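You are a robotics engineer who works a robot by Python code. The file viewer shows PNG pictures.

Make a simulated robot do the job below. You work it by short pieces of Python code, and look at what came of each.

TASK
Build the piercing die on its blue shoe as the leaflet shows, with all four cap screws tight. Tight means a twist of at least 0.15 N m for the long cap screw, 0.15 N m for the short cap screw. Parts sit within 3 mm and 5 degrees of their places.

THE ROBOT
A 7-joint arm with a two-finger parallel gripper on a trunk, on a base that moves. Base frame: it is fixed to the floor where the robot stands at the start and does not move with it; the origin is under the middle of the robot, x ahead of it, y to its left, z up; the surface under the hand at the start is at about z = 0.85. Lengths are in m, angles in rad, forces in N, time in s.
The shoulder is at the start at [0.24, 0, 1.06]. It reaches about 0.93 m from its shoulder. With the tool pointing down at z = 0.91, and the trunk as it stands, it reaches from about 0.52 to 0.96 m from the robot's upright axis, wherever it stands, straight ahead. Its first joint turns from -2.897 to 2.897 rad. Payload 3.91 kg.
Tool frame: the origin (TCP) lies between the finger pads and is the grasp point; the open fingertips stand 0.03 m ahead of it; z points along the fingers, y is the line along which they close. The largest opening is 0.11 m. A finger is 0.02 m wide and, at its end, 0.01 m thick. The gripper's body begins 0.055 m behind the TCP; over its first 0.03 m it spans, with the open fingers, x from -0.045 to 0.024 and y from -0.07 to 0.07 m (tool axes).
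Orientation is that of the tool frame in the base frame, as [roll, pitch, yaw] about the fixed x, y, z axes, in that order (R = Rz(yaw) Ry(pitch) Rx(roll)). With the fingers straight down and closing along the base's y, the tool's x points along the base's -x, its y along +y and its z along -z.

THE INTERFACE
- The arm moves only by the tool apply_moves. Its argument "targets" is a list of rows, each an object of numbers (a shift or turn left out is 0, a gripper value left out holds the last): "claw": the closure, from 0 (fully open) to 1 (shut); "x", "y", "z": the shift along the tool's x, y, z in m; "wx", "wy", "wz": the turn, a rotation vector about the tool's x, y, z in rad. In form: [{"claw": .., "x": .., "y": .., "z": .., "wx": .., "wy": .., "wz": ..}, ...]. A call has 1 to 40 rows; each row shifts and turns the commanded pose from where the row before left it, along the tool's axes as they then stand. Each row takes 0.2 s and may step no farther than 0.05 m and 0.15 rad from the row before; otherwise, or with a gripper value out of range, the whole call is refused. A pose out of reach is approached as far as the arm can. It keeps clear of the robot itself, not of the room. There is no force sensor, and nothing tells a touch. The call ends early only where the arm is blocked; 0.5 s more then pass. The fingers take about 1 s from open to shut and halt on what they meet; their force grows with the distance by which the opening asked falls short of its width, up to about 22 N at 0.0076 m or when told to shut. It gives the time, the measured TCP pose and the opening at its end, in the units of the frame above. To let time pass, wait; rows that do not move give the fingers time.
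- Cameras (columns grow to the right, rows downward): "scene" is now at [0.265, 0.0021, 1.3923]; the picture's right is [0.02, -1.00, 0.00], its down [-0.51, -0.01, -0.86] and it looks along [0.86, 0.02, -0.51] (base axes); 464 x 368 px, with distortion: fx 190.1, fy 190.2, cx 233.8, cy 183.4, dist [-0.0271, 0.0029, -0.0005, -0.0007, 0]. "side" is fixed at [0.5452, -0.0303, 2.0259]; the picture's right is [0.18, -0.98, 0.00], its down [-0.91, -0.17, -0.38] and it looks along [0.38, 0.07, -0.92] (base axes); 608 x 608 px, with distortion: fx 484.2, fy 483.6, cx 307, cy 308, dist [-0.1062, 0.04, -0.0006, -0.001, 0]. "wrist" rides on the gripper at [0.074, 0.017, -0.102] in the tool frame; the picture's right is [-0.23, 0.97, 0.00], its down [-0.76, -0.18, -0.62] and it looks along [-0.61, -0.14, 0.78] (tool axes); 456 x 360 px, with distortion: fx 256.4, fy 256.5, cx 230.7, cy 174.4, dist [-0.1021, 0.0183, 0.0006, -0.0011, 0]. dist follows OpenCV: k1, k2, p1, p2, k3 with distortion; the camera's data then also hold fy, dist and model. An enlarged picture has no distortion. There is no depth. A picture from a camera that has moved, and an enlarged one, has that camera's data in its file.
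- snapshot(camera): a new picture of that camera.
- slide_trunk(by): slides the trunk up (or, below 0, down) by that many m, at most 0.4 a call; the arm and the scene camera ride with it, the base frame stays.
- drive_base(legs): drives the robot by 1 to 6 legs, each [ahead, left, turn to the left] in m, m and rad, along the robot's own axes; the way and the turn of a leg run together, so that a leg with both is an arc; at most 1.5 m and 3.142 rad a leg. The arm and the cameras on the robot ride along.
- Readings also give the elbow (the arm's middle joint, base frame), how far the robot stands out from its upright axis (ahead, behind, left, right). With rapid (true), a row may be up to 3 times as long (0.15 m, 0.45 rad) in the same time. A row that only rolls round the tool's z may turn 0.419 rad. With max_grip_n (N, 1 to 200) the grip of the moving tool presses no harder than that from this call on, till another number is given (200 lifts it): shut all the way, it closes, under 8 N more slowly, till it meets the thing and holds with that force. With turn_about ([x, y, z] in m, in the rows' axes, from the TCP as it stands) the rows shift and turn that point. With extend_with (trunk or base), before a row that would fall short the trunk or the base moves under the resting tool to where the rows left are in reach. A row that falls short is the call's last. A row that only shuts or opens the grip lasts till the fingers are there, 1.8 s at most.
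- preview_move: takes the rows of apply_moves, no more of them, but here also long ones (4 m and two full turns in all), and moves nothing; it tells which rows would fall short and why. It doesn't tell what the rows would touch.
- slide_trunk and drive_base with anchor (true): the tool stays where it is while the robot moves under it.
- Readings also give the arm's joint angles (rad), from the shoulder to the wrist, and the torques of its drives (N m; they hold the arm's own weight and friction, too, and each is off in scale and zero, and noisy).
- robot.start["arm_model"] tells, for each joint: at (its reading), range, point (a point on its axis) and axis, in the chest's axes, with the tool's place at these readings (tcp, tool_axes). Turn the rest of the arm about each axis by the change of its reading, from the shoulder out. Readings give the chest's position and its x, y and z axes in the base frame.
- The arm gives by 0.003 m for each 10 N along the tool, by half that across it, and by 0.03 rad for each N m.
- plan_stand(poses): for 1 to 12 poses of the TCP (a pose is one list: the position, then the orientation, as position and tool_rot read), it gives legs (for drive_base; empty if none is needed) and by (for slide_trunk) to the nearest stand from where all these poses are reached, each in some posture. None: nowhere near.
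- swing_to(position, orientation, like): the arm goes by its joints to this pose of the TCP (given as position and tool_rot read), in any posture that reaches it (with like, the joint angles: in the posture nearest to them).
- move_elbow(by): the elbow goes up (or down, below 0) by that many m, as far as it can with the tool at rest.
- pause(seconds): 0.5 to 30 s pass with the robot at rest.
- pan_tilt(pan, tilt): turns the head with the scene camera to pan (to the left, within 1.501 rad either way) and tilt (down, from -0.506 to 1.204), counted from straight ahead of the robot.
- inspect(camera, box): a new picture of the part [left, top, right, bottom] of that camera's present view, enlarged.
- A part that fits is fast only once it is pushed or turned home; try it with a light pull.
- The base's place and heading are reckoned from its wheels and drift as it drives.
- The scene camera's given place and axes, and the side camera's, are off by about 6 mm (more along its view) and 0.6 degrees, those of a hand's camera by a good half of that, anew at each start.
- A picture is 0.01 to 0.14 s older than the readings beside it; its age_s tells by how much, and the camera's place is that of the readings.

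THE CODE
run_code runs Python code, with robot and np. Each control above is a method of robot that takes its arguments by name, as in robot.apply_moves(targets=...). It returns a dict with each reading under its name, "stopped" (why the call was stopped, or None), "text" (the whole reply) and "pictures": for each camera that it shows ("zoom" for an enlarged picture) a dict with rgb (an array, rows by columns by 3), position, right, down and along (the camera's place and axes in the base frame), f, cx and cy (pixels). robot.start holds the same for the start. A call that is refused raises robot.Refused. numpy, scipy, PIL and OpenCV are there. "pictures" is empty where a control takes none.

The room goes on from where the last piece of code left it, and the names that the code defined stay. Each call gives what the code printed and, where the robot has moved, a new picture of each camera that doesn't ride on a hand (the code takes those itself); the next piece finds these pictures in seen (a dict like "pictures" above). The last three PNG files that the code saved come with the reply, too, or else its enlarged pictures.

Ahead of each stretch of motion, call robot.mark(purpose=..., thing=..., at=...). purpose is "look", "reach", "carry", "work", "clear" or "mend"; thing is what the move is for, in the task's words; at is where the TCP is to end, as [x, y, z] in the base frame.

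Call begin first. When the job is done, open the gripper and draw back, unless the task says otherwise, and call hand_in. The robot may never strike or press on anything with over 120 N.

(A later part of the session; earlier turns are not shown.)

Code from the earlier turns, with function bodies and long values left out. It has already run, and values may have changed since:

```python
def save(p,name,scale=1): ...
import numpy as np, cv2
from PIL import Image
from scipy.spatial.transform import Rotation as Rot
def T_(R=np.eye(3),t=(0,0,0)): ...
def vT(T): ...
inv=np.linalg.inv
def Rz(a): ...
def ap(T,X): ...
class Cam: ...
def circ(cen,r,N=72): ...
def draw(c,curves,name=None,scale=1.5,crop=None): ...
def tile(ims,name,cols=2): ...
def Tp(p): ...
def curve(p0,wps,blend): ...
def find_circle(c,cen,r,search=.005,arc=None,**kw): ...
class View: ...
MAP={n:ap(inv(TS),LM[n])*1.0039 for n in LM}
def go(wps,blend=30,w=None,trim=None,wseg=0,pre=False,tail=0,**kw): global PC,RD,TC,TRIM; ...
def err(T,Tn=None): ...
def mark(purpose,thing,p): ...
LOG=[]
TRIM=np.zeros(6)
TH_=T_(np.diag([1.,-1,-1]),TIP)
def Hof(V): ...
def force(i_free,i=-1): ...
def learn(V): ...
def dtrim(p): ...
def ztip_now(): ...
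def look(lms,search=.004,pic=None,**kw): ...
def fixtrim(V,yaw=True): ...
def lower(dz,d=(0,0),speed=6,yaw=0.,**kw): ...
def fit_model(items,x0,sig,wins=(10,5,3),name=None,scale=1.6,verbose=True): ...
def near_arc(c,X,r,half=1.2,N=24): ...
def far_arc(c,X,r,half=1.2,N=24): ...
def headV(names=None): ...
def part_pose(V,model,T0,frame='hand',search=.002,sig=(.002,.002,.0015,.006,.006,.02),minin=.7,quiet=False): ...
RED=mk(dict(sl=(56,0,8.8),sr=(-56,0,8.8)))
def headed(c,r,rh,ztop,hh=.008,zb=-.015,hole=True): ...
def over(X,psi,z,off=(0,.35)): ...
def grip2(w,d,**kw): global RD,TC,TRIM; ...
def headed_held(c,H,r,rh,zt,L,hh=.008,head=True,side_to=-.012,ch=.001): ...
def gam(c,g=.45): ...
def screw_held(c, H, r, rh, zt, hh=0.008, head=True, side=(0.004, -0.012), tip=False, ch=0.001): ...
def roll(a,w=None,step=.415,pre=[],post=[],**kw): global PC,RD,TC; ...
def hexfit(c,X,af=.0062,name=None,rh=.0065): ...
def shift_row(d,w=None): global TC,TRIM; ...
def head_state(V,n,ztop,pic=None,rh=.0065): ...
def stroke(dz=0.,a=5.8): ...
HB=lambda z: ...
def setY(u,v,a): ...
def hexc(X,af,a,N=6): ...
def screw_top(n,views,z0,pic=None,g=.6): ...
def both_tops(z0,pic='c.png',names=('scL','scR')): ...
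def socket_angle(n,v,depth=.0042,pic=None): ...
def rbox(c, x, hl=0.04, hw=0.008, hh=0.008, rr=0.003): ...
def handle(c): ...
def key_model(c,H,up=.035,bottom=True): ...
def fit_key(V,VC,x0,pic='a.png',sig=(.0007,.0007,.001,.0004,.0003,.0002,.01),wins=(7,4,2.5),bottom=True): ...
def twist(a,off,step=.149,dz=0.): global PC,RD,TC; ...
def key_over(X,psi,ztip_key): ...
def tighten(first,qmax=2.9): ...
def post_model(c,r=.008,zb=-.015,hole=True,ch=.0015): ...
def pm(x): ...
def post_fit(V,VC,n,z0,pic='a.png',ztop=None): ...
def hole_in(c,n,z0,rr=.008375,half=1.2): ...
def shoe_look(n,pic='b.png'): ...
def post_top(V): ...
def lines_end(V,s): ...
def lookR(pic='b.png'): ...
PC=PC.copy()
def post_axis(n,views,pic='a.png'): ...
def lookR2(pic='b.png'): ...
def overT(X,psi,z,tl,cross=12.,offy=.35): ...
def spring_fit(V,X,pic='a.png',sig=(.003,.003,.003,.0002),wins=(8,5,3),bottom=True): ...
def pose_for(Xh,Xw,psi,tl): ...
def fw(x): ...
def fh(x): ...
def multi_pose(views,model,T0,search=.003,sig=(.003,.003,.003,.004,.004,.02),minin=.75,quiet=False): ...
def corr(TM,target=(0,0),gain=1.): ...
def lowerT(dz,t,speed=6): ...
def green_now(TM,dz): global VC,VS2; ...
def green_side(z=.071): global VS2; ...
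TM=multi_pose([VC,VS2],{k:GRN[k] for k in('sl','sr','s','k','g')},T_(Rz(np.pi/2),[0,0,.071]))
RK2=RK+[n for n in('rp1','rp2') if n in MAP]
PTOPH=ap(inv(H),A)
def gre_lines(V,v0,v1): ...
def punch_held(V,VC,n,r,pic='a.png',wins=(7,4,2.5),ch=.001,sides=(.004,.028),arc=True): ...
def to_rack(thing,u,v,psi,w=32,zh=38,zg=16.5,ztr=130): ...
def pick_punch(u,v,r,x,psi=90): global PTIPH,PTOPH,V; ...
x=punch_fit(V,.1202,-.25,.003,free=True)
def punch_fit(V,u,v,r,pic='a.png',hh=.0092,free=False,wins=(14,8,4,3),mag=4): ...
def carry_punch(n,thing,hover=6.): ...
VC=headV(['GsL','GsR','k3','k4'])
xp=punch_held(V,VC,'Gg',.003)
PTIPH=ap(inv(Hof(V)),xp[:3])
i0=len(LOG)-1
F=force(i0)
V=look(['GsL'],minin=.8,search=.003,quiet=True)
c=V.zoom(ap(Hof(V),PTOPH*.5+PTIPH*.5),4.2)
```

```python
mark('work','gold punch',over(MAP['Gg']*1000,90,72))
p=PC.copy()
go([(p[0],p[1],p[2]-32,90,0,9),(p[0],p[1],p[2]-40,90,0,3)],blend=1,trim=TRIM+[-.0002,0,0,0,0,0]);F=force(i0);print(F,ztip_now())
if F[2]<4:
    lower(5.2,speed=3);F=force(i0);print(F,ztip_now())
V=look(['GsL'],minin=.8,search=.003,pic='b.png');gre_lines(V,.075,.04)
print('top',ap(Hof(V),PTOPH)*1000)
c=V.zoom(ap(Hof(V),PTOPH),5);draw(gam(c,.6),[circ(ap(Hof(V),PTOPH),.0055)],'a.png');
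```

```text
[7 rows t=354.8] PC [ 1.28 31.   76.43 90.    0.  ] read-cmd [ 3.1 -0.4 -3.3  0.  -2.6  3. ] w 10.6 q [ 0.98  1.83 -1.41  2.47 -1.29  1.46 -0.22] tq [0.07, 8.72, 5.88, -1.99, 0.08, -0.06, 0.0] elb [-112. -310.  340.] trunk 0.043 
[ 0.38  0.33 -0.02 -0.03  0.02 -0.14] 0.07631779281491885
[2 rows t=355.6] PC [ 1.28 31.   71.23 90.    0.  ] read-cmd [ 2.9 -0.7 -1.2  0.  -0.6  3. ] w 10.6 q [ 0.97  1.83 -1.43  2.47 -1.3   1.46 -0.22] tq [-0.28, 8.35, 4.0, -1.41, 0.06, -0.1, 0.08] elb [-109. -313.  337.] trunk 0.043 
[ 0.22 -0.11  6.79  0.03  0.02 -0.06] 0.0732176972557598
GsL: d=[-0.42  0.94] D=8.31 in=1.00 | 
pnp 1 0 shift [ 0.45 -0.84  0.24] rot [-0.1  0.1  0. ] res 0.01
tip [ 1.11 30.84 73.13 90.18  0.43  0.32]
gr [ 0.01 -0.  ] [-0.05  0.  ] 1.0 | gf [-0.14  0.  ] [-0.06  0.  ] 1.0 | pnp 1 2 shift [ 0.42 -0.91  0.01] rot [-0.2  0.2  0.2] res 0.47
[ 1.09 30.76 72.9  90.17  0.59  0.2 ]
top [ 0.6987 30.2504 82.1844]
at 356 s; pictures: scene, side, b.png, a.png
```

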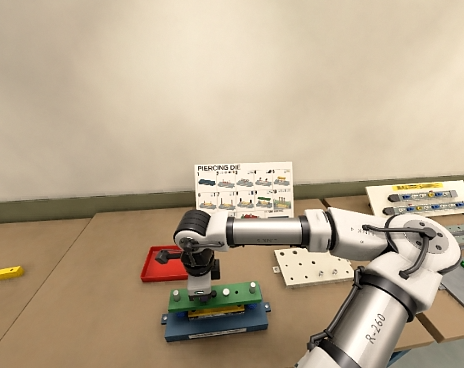

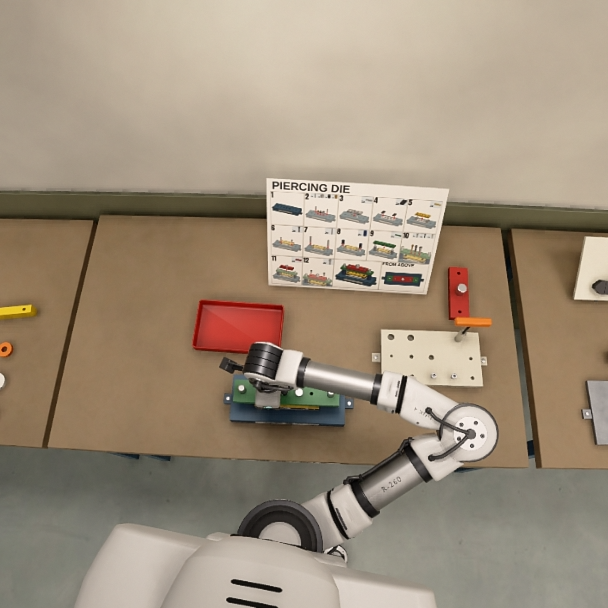

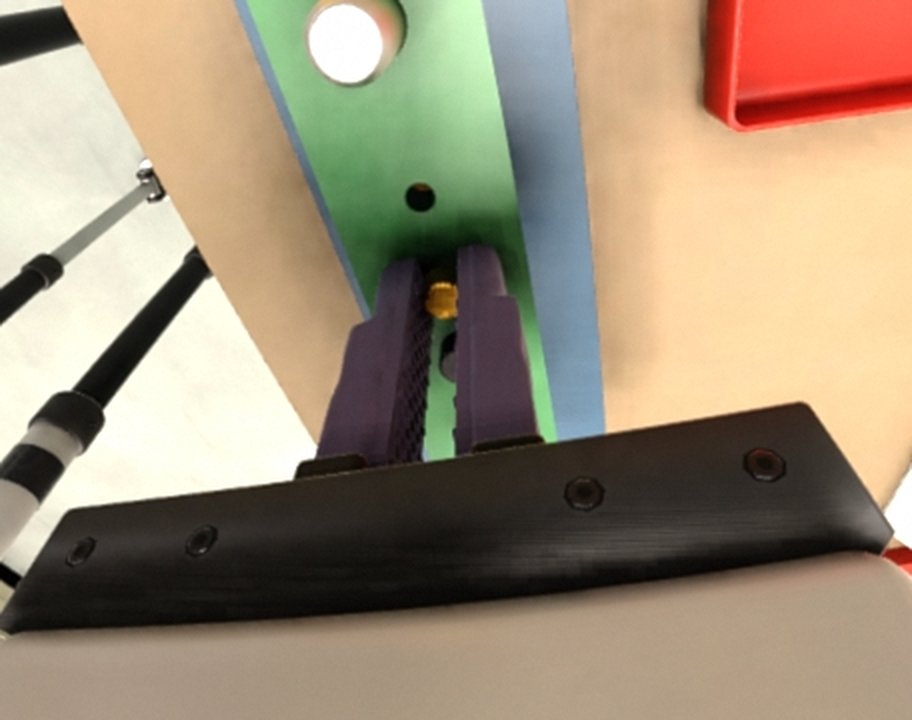

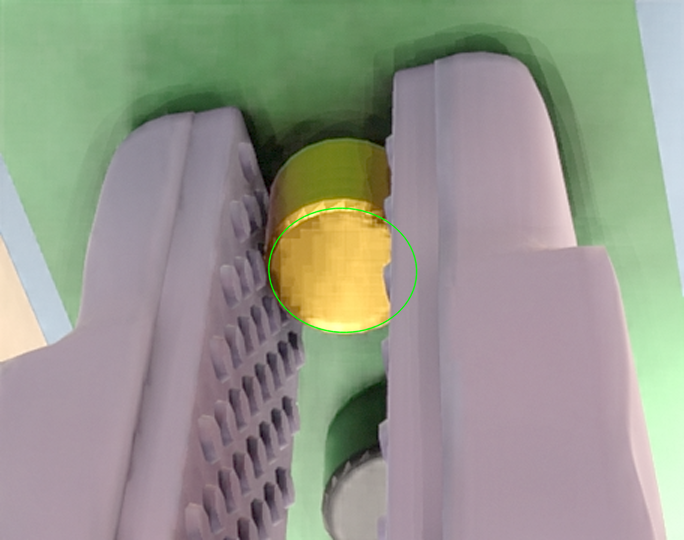

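```python
VS2=View('side');VC=View('scene')
def zb(cam,box): return robot.inspect(camera=cam,box=box)['pictures']['zoom']['rgb']
a=zb('side',[268,244,332,300]);b=zb('side',[330,244,430,300])
Image.fromarray(cv2.resize(a,None,fx=2,fy=2,interpolation=cv2.INTER_CUBIC)).save('a.png')
Image.fromarray(cv2.resize(b,None,fx=2,fy=2,interpolation=cv2.INTER_CUBIC)).save('b.png')
rc=(MAP['redF']+MAP['redN'])/2
save(gam(VS2.zoom(rc,8),.7).p,'c.png',1.8) if False else draw(gam(VS2.zoom(rc,8),.7),[],'c.png',1.8);
```

```text
at 356 s; pictures: a.png, b.png, c.png
```

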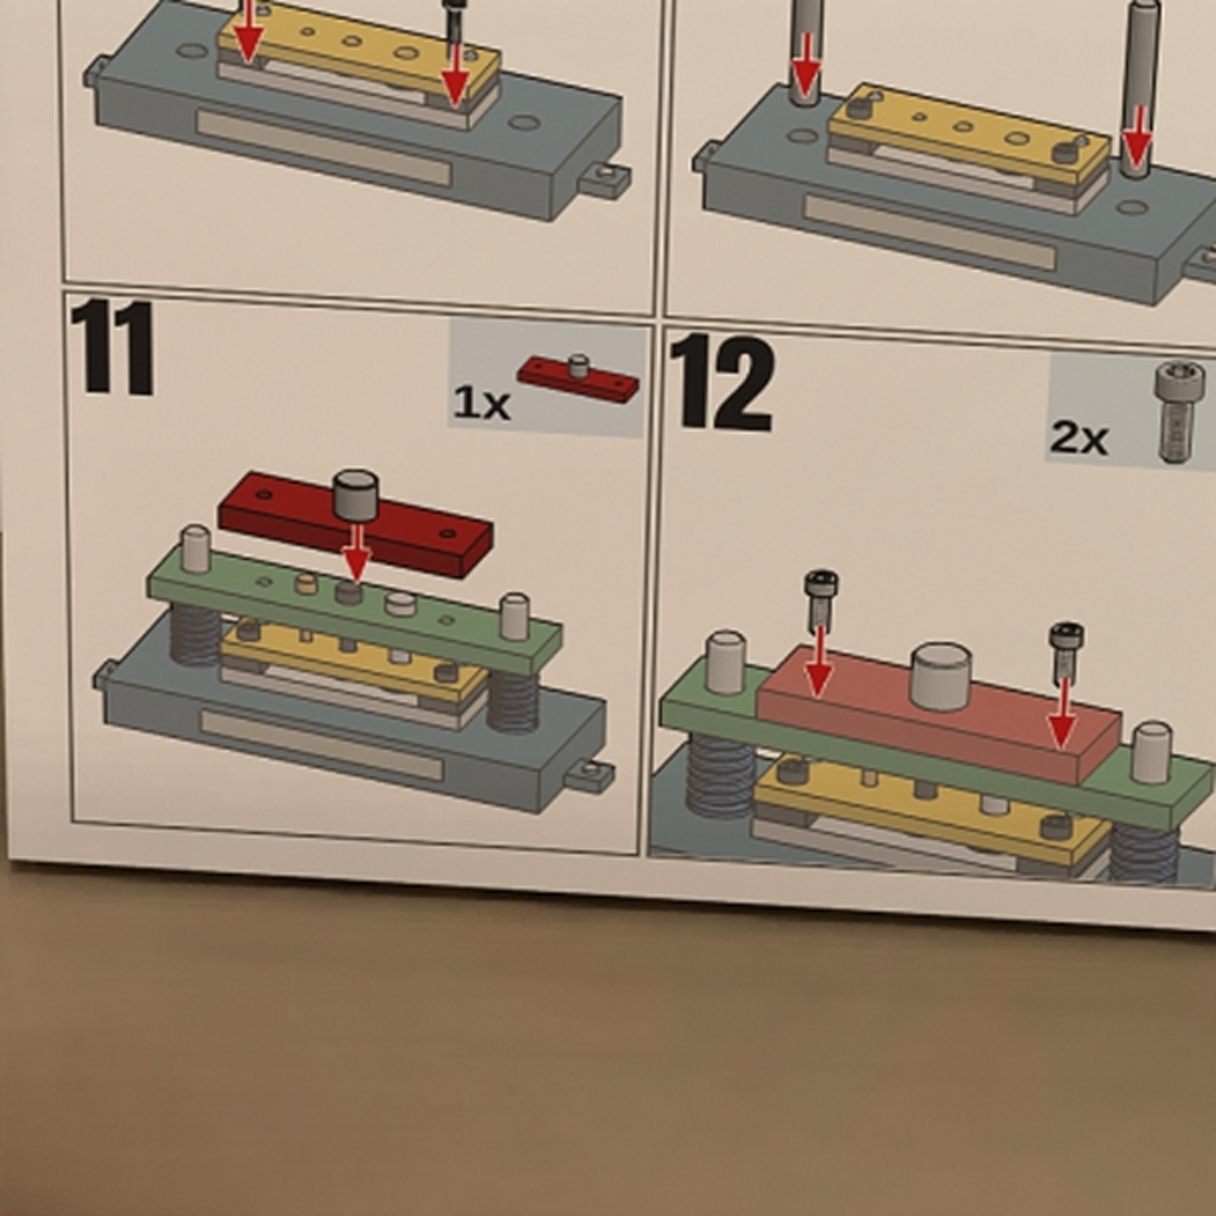

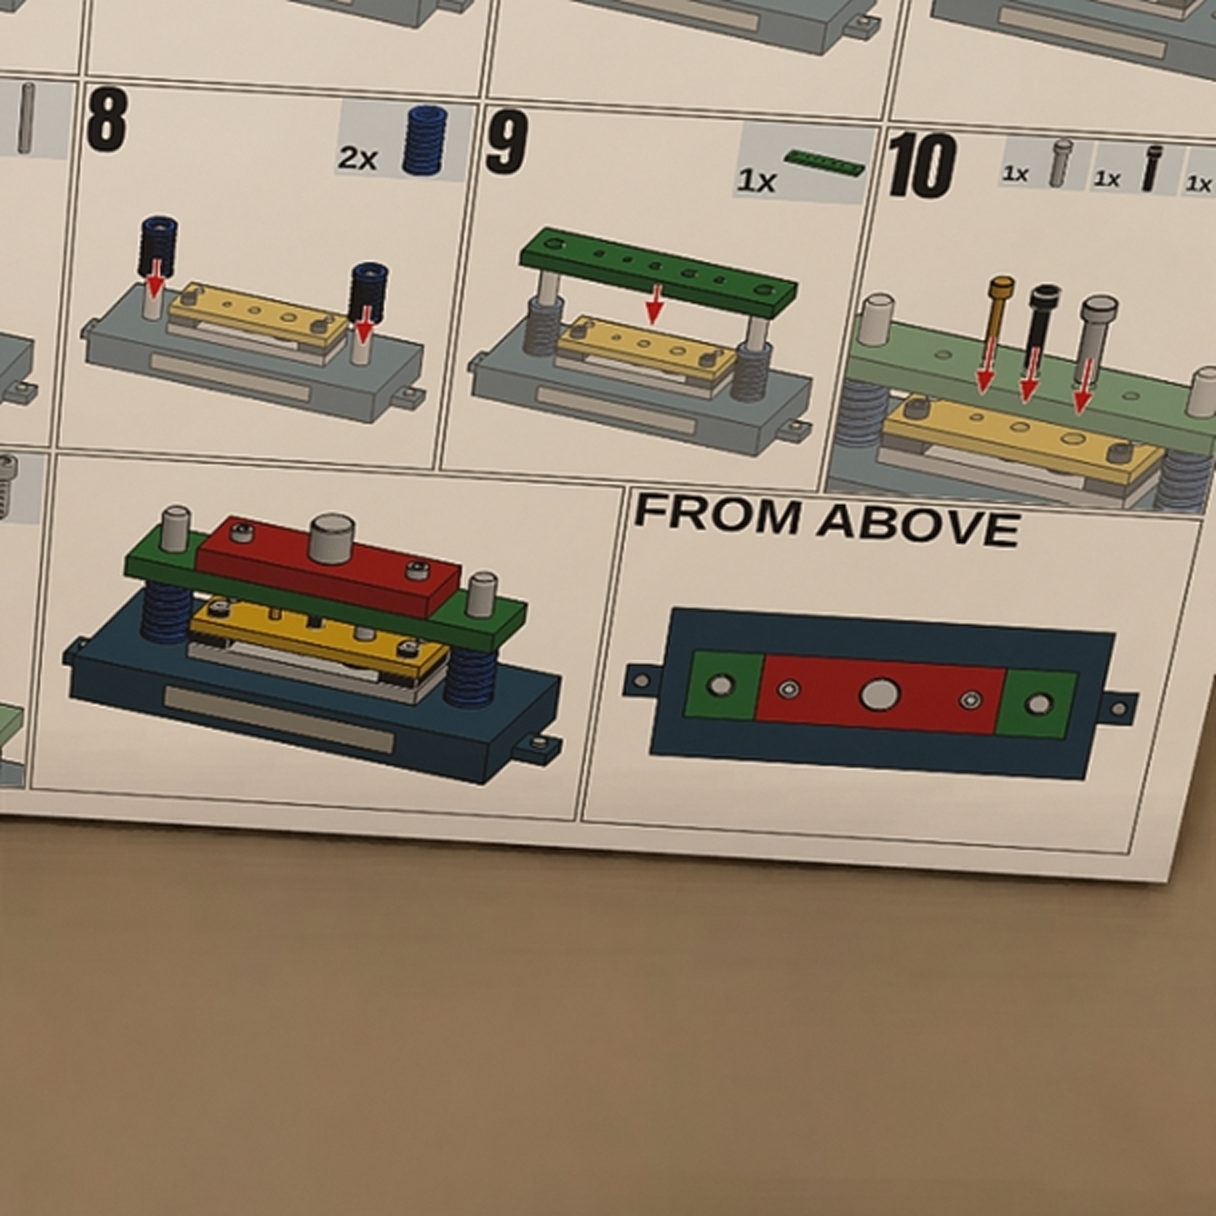

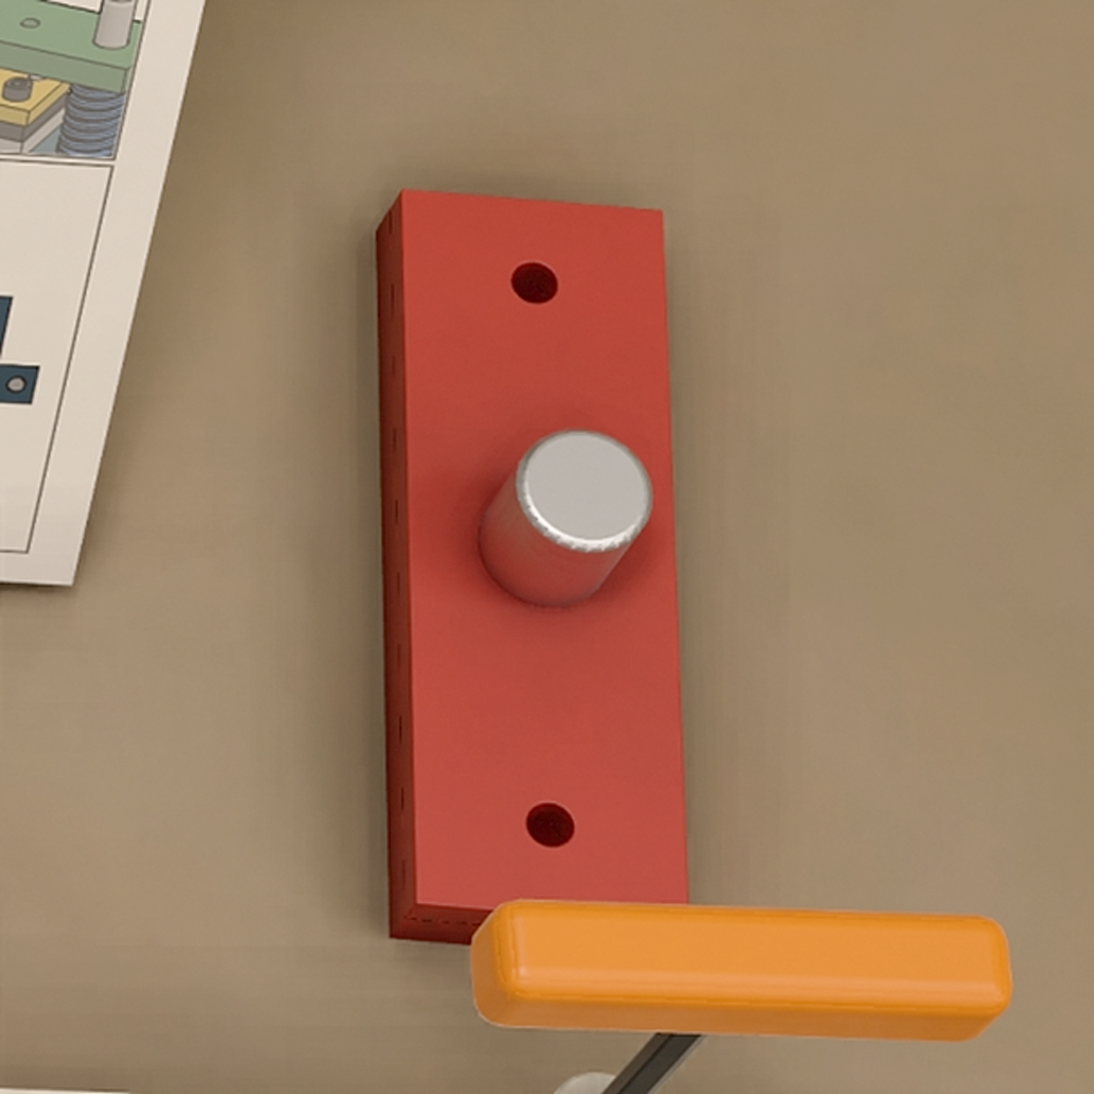

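```python
rc=(MAP['redF']+MAP['redN'])/2*1000;rd=MAP['redF']-MAP['redN'];rpsi=np.degrees(np.arctan2(rd[1],rd[0]));print(rc,rpsi,np.linalg.norm(rd))
tgt=overT(rc,rpsi,14,-11,cross=6.5)
wps=[(PC[0],PC[1],140,90,0,35),(175,-250,140,30,-6),(tgt[0]-8,tgt[1]+2,85,rpsi,-11),tgt+(22,)]
print(go(wps,blend=[25,90,42],pre=True));print(np.round(curve(PC,wps,[25,90,42])[0]))
```

```text
[ 302.5302 -435.2147  -16.8155] -3.033072669281358 0.11200523968855775
(19, 'every row is in reach')
[[   1.   31.   84.   90.    0.]
 [   1.   31.  113.   90.    0.]
 [   4.   26.  134.   89.   -0.]
 [  15.    9.  140.   85.   -0.]
 [  32.  -19.  140.   79.   -1.]
 [  56.  -57.  140.   71.   -2.]
 [  80.  -96.  140.   63.   -3.]
 [ 103. -134.  140.   55.   -4.]
 [ 127. -173.  140.   47.   -4.]
 [ 152. -212.  139.   38.   -5.]
 [ 177. -252.  134.   30.   -6.]
 [ 202. -291.  127.   23.   -7.]
 [ 227. -329.  116.   16.   -8.]
 [ 252. -367.  105.    9.   -9.]
 [ 275. -403.   94.    3.  -10.]
 [ 293. -427.   74.   -2.  -11.]
 [ 300. -435.   49.   -3.  -11.]
 [ 302. -435.   27.   -3.  -11.]
 [ 304. -436.   14.   -3.  -11.]]
at 356 s; pictures: scene, side
```

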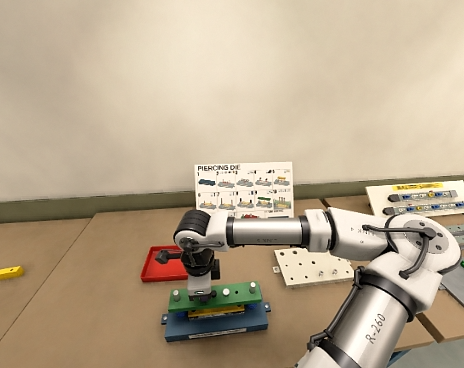

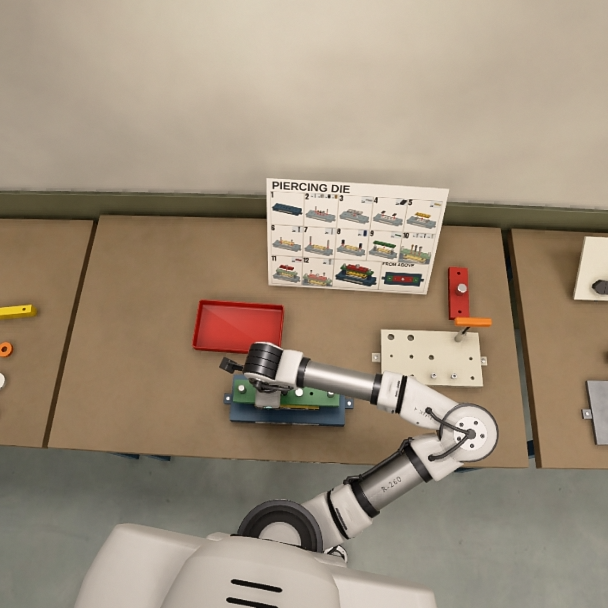

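```python
mark('clear','gold punch',(1,31,130,90,0))
grip2(28,np.array([0,0,.001]));TRIM[2]-=.001;PC[2]+=1
mark('reach','red plate',overT(rc,rpsi,-30,-11,cross=6.5))
go(wps,blend=[25,90,42],w=72,wseg=1,trim=dtrim(tgt))
V=look(['redF','redN'],search=.005,pic='b.png')
VC=View('scene');VS2=View('side');VC.see(['GsL','GsR','k3','k4'],.002,minin=.9);VC.pnp()
tile([draw(VC.zoom([0,0,.06],4),[],scale=1.6),draw(VS2.zoom([0,0,.06],6),[],scale=1.0)],'a.png')
for n,r in (('Gg',.0053),('Gb',.0068),('Gs',.0083)):
    cs=[gam(v.zoom(MAP[n]+[0,0,.01],6),.6) for v in(VC,VS2)]
    its=[(c,(lambda x,c=c:[far_arc(c,x[:3]-[0,0,.0006],r+.0006,1.4),near_arc(c,x[:3]-[0,0,.0098],r+.0006,1.2)])) for c in cs]
    fit_model(its,MAP[n]+[0,0,.01],[.001,.001,.002],wins=(4,2.5,2))
```

```text
[2 rows t=356.6] PC [ 1.28 31.   71.23 90.    0.  ] read-cmd [ 3.3 -0.8 -2.2  0.  -0.6  1. ] w 27.3 q [ 0.97  1.83 -1.42  2.47 -1.3   1.46 -0.22] tq [-0.1, 8.86, 4.95, -1.08, 0.38, 0.0, 0.09] elb [-109. -313.  337.] trunk 0.043 
[19 rows t=360.8] PC [ 303.75 -435.63   14.     -3.03  -11.  ] read-cmd [ 4.8 -0.5 -2.  -4.6 -0.8  0.8] w 71.7 q [ 0.9   1.61 -1.65  0.8  -1.46  1.35 -0.2 ] tq [0.41, 18.37, 5.55, -0.58, 0.02, -0.36, 0.16] elb [ -81. -312.  252.] trunk 0.043 
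redF: d=[-1.01  2.16] D=9.10 in=0.93 | redN: d=[-0.18  2.26] D=8.81 in=1.00 | 
pnp 2 0 shift [ 0.95 -2.28  1.26] rot [ 0.2  0.8 -0.9] res 0.13
tip [ 304.72 -434.71   12.82   -3.08  192.14  -12.66]
GsL: d=[-0.07 -0.03] D=8.20 in=1.00 | GsR: d=[-0.05 -0.07] D=8.21 in=1.00 | k3: d=[ 0.04 -0.01] D=9.15 in=1.00 | k4: d=[ 0.03 -0.02] D=9.13 in=1.00 | 
pnp 4 0 shift [0.08 0.13 0.02] rot [-0.1  0.3  0.1] res 0.09
fit [ 0.62 30.62 81.11] inl 0.83
fit [ 0.36  4.85 81.05] inl 1.0
fit [ -0.2  -27.91  79.51] inl 0.64
at 361 s; pictures: scene, side, b.png, a.png
```

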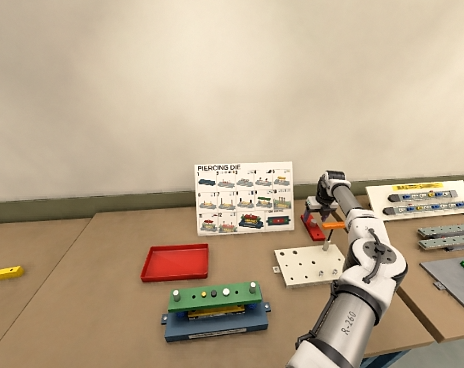

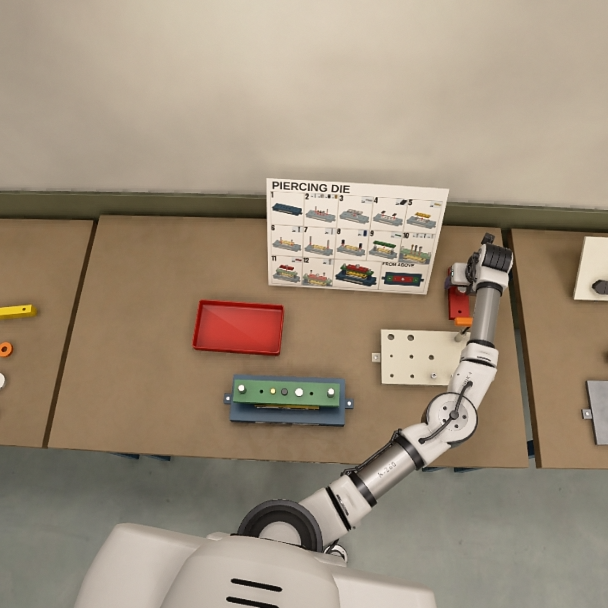

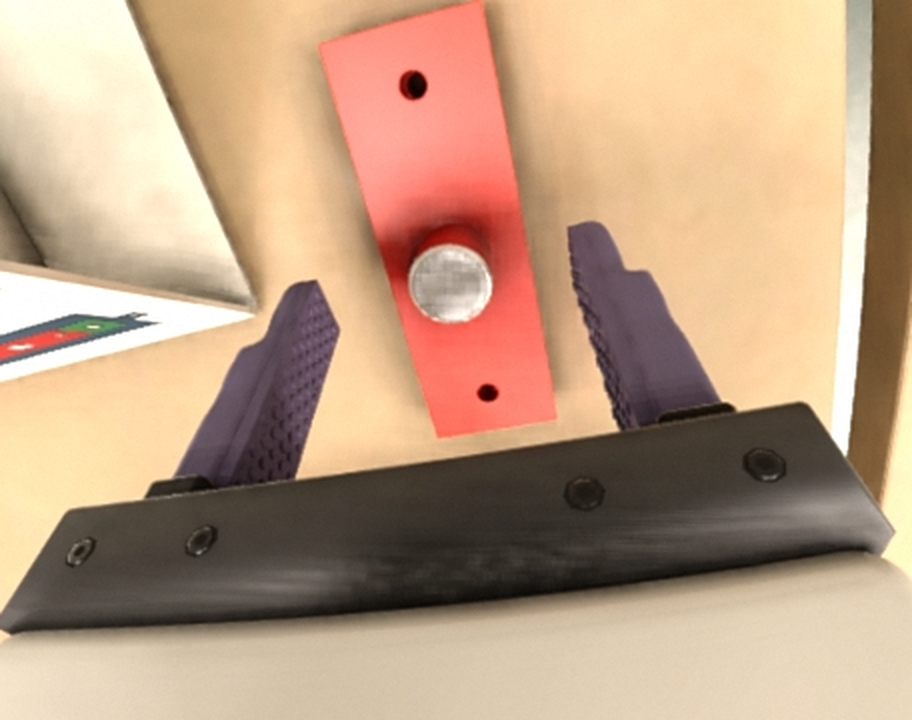

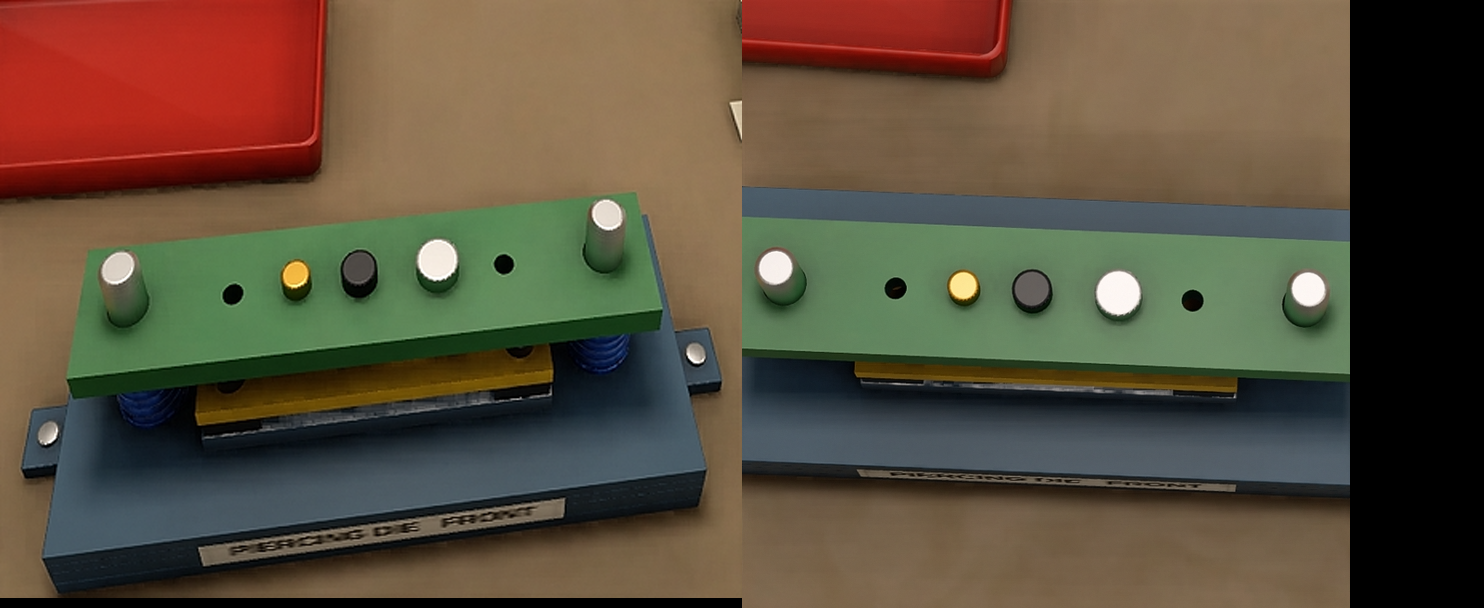

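```python
learn(V)
go([overT(rc,rpsi,-30,-11,cross=6.5)+(14,)],trim=fixtrim(V),early=True)
V=look(['redF','redN'],search=.004)
e=err(V.tool());print(e*1000);assert np.linalg.norm(e[:3])<.004
i0=len(LOG)-1
grip2(0,-e[:3])
V=look([],pic='b.png')
TRW=T_(Rz(np.radians(rpsi)),rc/1000)
TR=part_pose(V,RED,inv(Tp(PC)@TH_)@TRW,sig=(.002,.002,.0015,.003,.004,.02)) if False else None
V.see(['redF','redN'],.004);V.pnp();TR=inv(Hof(V))@TRW;print(np.round(vT(TR)*1000,2))
```

```text
[4 rows t=362.1] PC [ 303.75 -435.63  -30.     -3.03  -11.  ] read-cmd [ 3.6  1.7 -2.7 -4.6 -1.8  1.1] w 71.7 q [ 0.9   1.55 -1.67  0.8  -1.48  1.29 -0.2 ] tq [0.19, 18.03, 5.52, -0.51, 0.06, -0.35, 0.15] elb [ -83. -310.  230.] trunk 0.043 
redF: d=[0.26 1.69] D=8.81 in=0.77 | redN FAIL (np.float64(0.33), np.float64(8.8)) | 
pnp 1 0 shift [-0.24 -1.62 -0.26] rot [0.  0.2 0.1] res 0.03
tip [ 302.19 -435.48  -29.31   -3.06  191.95  -13.34]
[-1.5626  0.1454  0.689  -3.2063 -1.4442 -0.4946]
[2 rows t=363.2] PC [ 303.75 -435.63  -30.     -3.03  -11.  ] read-cmd [ 4.  -0.6 -2.5 -3.6 -1.8  0.3] w 50.1 q [ 0.89  1.55 -1.67  0.78 -1.48  1.29 -0.21] tq [-0.06, 18.35, 5.57, -0.61, 0.13, -0.2, 0.12] elb [ -79. -308.  230.] trunk 0.043 

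tip [ 306.11 -434.07  -31.37   -3.04  190.44  -13.17]
redF: d=[1.57 1.62] D=8.93 in=0.65 | redN FAIL (np.float64(0.26), np.float64(58.6)) | 
pnp 1 0 shift [-1.53 -1.55 -0.31] rot [-0.1  0.2  0.1] res 0.05
[  0.83   0.26  14.98   3.28 191.88  -0.23]
at 363 s; pictures: scene, side, b.png
```

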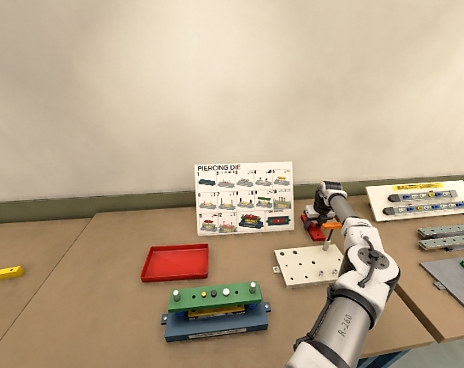

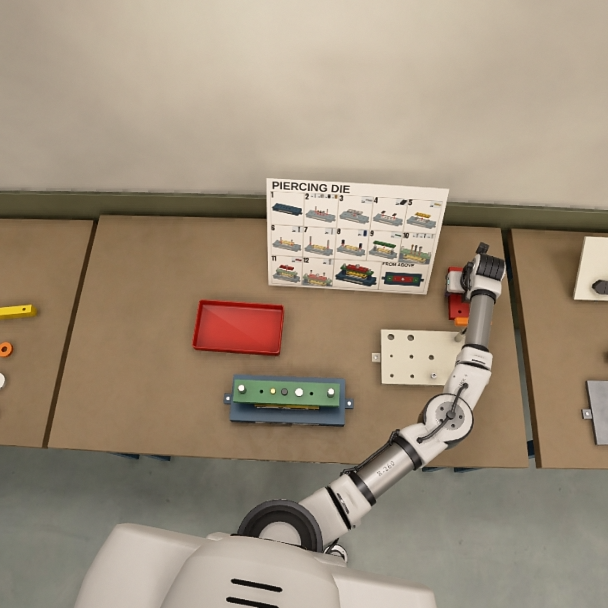

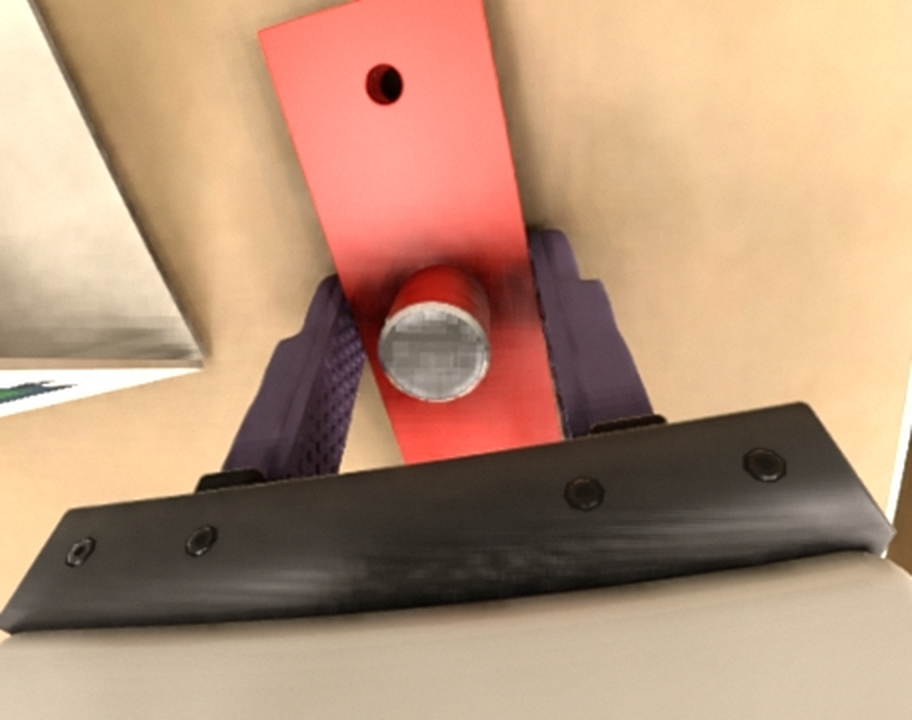

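```python
def red_px(V):
    H=Hof(V)@TR;c=V.zoom(ap(H,[.05,0,0]),4);c=Cam(c.p,inv(H)@V.T);f=find_circle(c,[.056,0,0],.0044,.003)
    c2=V.zoom(ap(H,[0,0,.025]),4);c2=Cam(c2.p,inv(H)@V.T);g=find_circle(c2,[0,0,.028],.0125,.004)
    print('hole',np.round(f['c']*1000,2),round(f['r']*2000,2),round(f['inl'],2),'shank',np.round(g['c']*1000,2),round(g['r']*2000,2),round(g['inl'],2));return f['c']
h0=red_px(V)
fin=pose_for(ap(TR,[0,0,0]),(TM[0,3],TM[1,3],.0712+.018),90,-11);print(fin)
mark('carry','red plate',fin)
p0=PC.copy()
go([(p0[0]-2,p0[1],5,rpsi,-11,20)]);print(force(i0))
V=look([]);h1=red_px(V)
assert np.linalg.norm(h1-h0)<.0006
tgt=(fin[0],fin[1],fin[2]+20,90,-11)
wps=[(286,-430,160,rpsi,-11,36),(150,-230,160,42,-11,38),(tgt[0],tgt[1],135,90,-11,36),tgt+(14,)]
print(go(wps,blend=[30,90,28],pre=True));print(np.round(curve(PC,wps,[30,90,28])[0]))
```

```text
hole [56.06  0.01  0.  ] 8.88 0.72 shank [ 1.44 -0.49 28.  ] 24.34 0.94
(np.float64(0.5690819268547466), np.float64(2.7168449915588613), np.float64(74.33850591772647), 90, -11)
[3 rows t=364.2] PC [ 301.75 -435.63    5.     -3.03  -11.  ] read-cmd [ 4.   1.6 -3.2 -3.5  0.2  0.3] w 50.1 q [ 0.9   1.6  -1.65  0.81 -1.46  1.34 -0.19] tq [0.16, 23.1, 8.87, -0.88, 0.15, -0.91, 0.08] elb [ -83. -309.  249.] trunk 0.043 
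[-0.78  0.46 -8.26 -0.1   0.04 -0.08]

tip [ 304.31 -433.61    3.45   -3.03  188.16  -12.25]
hole [56.06 -0.18  0.  ] 9.09 0.92 shank [ 1.43 -0.48 28.  ] 24.34 0.98
(23, 'every row is in reach')
[[ 300. -435.   17.   -3.  -11.]
 [ 297. -434.   48.   -3.  -11.]
 [ 294. -433.   83.   -3.  -11.]
 [ 290. -432.  118.   -3.  -11.]
 [ 286. -428.  146.   -3.  -11.]
 [ 273. -411.  159.    1.  -11.]
 [ 257. -387.  160.    7.  -11.]
 [ 237. -358.  160.   13.  -11.]
 [ 218. -330.  160.   20.  -11.]
 [ 198. -301.  160.   26.  -11.]
 [ 179. -272.  160.   32.  -11.]
 [ 160. -244.  159.   39.  -11.]
 [ 140. -214.  157.   45.  -11.]
 [ 121. -185.  155.   51.  -11.]
 [ 102. -156.  152.   57.  -11.]
 [  83. -126.  149.   63.  -11.]
 [  64.  -97.  146.   70.  -11.]
 [  45.  -67.  142.   76.  -11.]
 [  26.  -37.  139.   82.  -11.]
 [  11.  -14.  136.   87.  -11.]
 [   2.    1.  121.   90.  -11.]
 [   1.    3.  105.   90.  -11.]
 [   1.    3.   94.   90.  -11.]]
at 364 s; pictures: scene, side, 1495_zoom.png, 1498_zoom.png, 1499_zoom.png
```

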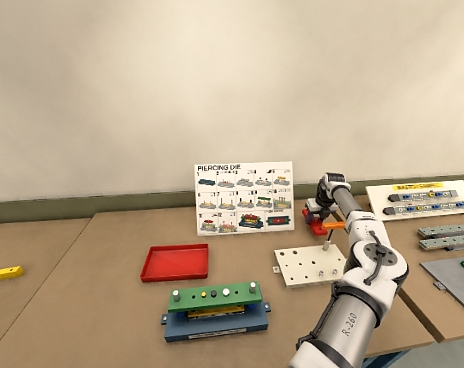

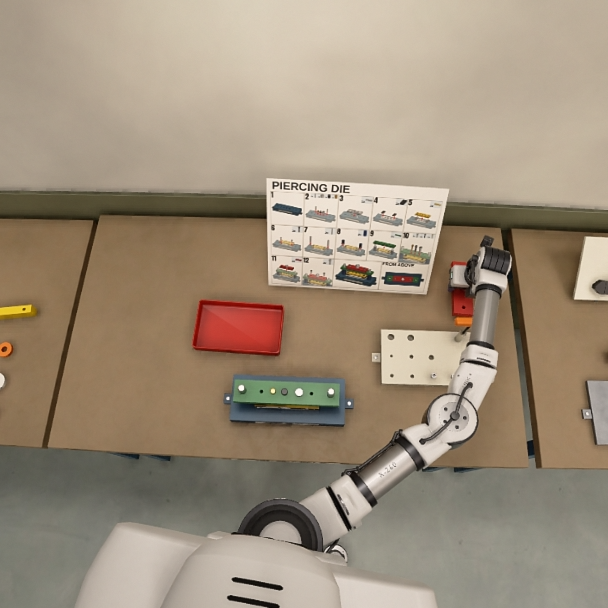

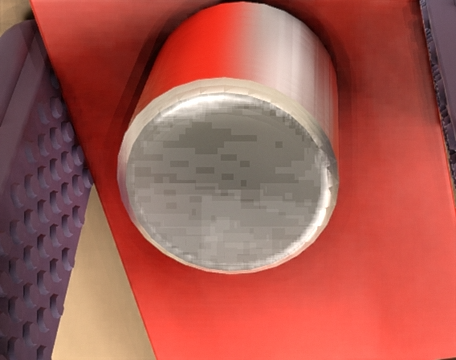

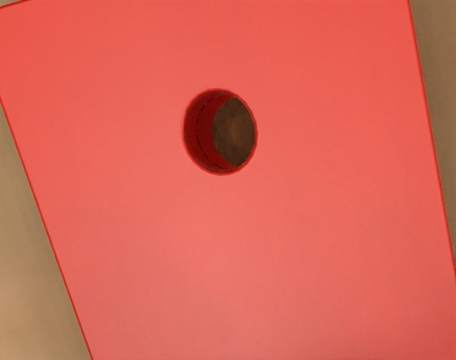

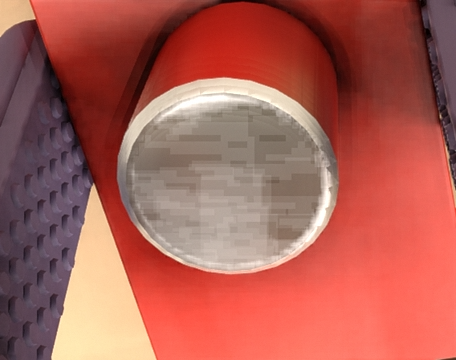

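```python
go(wps,blend=[30,90,28],trim=dtrim(tgt)+[0,0,.002,0,0,0])
V=look([],pic='b.png');h1=red_px(V)
def red_now(T0,pic='a.png'):
    global VC,VS2
    VC=View('scene');VS2=View('side');VC.see(['k1','k2','k3','k4','rp1','rp2'],.002,minin=.9,quiet=True);VC.pnp()
    T=multi_pose([VC,VS2],RED,T0,minin=.7)
    print('holes',np.round(ap(T,[.056,0,0])*1000,2),np.round(ap(T,[-.056,0,0])*1000,2),'want',np.round(MAP['GsL']*1000,2),np.round(MAP['GsR']*1000,2))
    tile([draw(v.zoom([0,0,.08],m),[circ(ap(T,[s*.056,0,0]),.0044) for s in(1,-1)],scale=sc) for v,m,sc in((VC,3.6,1.6),(VS2,5.5,1.))],pic);return T
TRM=red_now(Hof(V)@TR)
```

```text
[23 rows t=369.2] PC [  0.57   2.72  94.34  90.   -11.  ] read-cmd [ 3.7  0.3 -4.6 -7.  -6.5  5.3] w 50.1 q [ 1.2   1.72 -1.32  2.46 -1.21  1.44 -0.44] tq [-0.31, 9.4, 8.91, -2.73, 0.39, -0.7, 0.15] elb [-178. -353.  303.] trunk 0.043 

tip [  0.97   3.84  94.91  90.33   0.84 183.46]
hole [56.18  0.03  0.  ] 8.78 0.97 shank [ 1.43 -0.47 28.  ] 24.33 0.97
pnp 3 0 shift [ 0.23 -0.11 -0.29] rot [-0.   0.2  0.1] res 0.14
['sc:sl', 'sc:sr', 'si:sl'] res 0.58 origin [  1.07   1.57 108.45] x axis [  -5.2 1000.    -7.8] y axis [-1000.     -5.2     1.4]
holes [  0.78  57.57 108.01] [  1.36 -54.42 108.88] want [ 0.43 56.67 71.2 ] [  0.18 -55.33  71.2 ]
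at 369 s; pictures: scene, side, b.png, a.png
```

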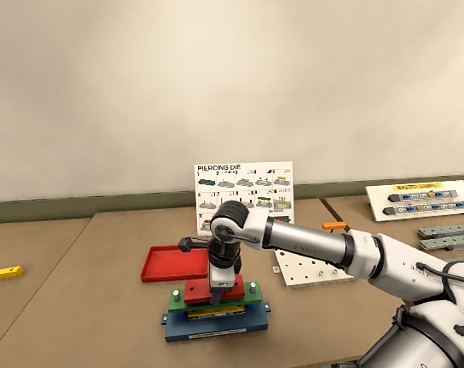

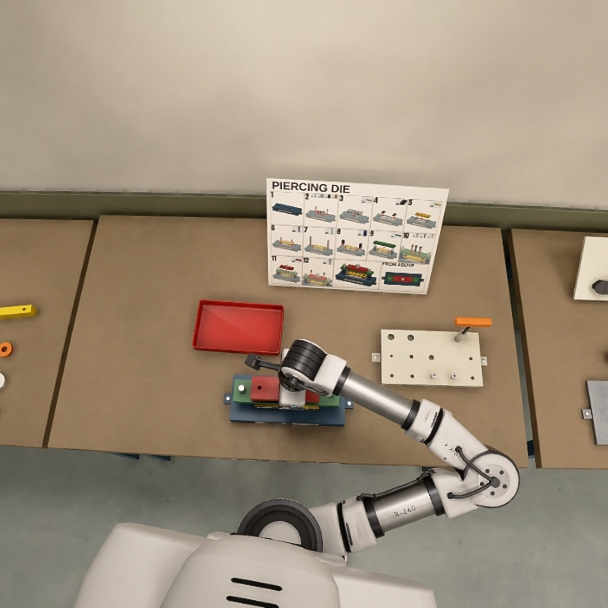

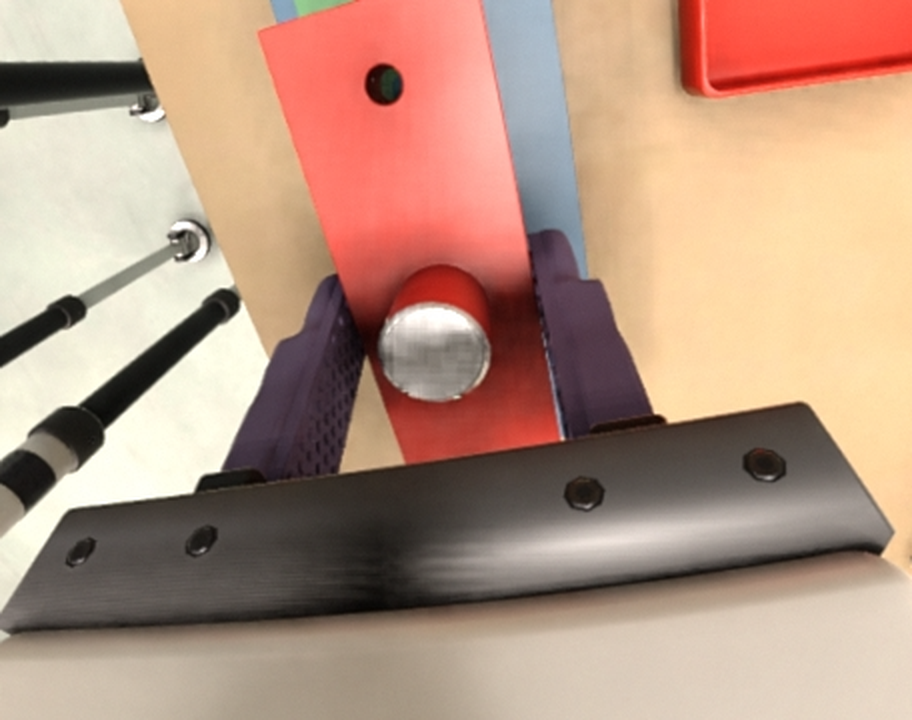

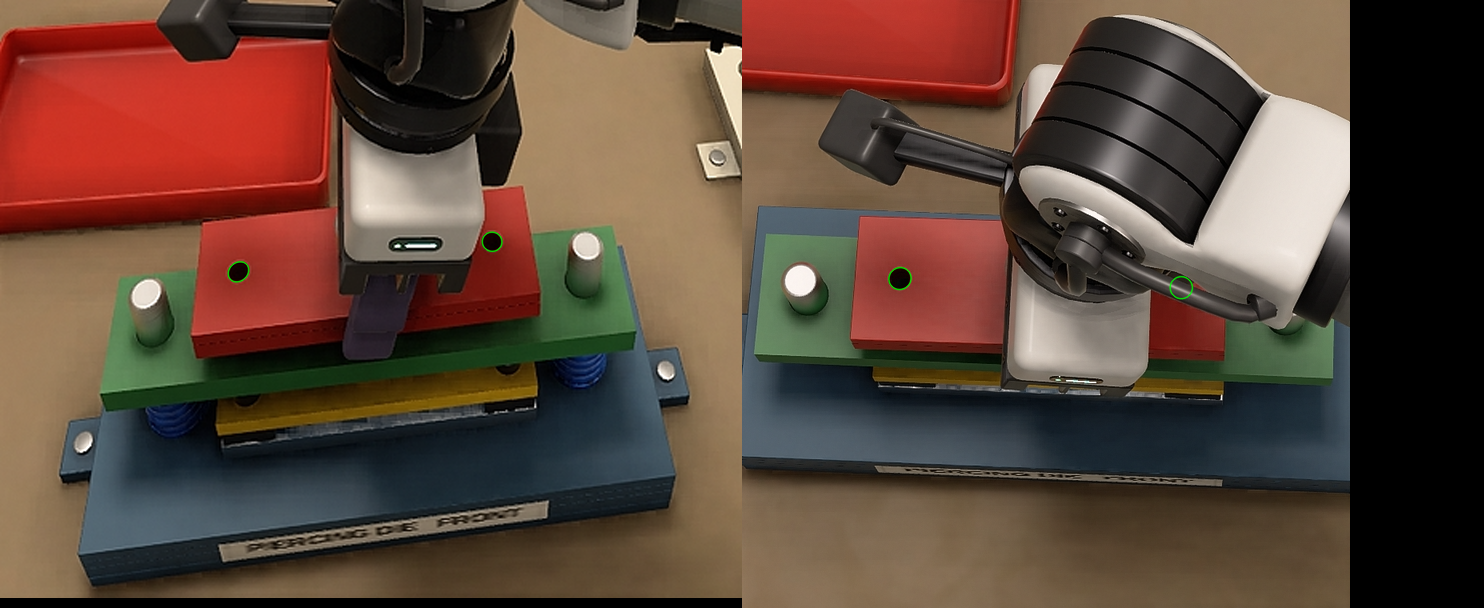

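```python
def corrR(T,gain=1.):
    Rn=TM[:3,:3];dr=Rot.from_matrix(Rz(np.arctan2(Rn[1,0],Rn[0,0]))@T[:3,:3].T).as_rotvec();dr[1]=0
    return np.r_[TM[:2,3]-T[:2,3],0,dr]*gain
t=corrR(TRM,.85);print(t*1000);i0=len(LOG)-1
lowerT(13,t,speed=4);F=force(i0);print(F,ztip_now())
V=look([]);h1=red_px(V)
TRM=red_now(T_(Rz(np.pi/2),[0,0,TRM[2,3]-.013]))
```

```text
[-0.6524 -0.7702  0.      6.6311  0.     -6.3089]
[4 rows t=370.3] PC [  0.57   2.72  81.34  90.   -11.  ] read-cmd [ 3.3 -1.3 -1.4 -7.6 -3.5  4.2] w 50.1 q [ 1.21  1.7  -1.35  2.48 -1.24  1.42 -0.43] tq [-0.29, 9.38, 5.82, -1.98, 0.12, -0.36, 0.12] elb [-184. -356.  297.] trunk 0.043 
[-0.78 -0.01 10.56 -0.02 -0.05 -0.03] 0.08546343551605506

tip [  0.34   1.03  85.12  89.96   1.74 189.45]
hole [56.18  0.02  0.  ] 8.79 0.98 shank [ 1.44 -0.47 28.  ] 24.34 0.97
pnp 2 0 shift [0.08 0.07 0.03] rot [ 0.  -0.   0.1] res 0.06
['sc:sl', 'sc:sr', 'si:sl'] res 0.42 origin [-0.25  0.   99.12] x axis [   2.7 1000.     0.2] y axis [-1000.      2.7     0. ]
holes [-0.1  56.   99.13] [ -0.4  -56.    99.11] want [ 0.43 56.67 71.2 ] [  0.18 -55.33  71.2 ]
at 370 s; pictures: scene, side, a.png
```

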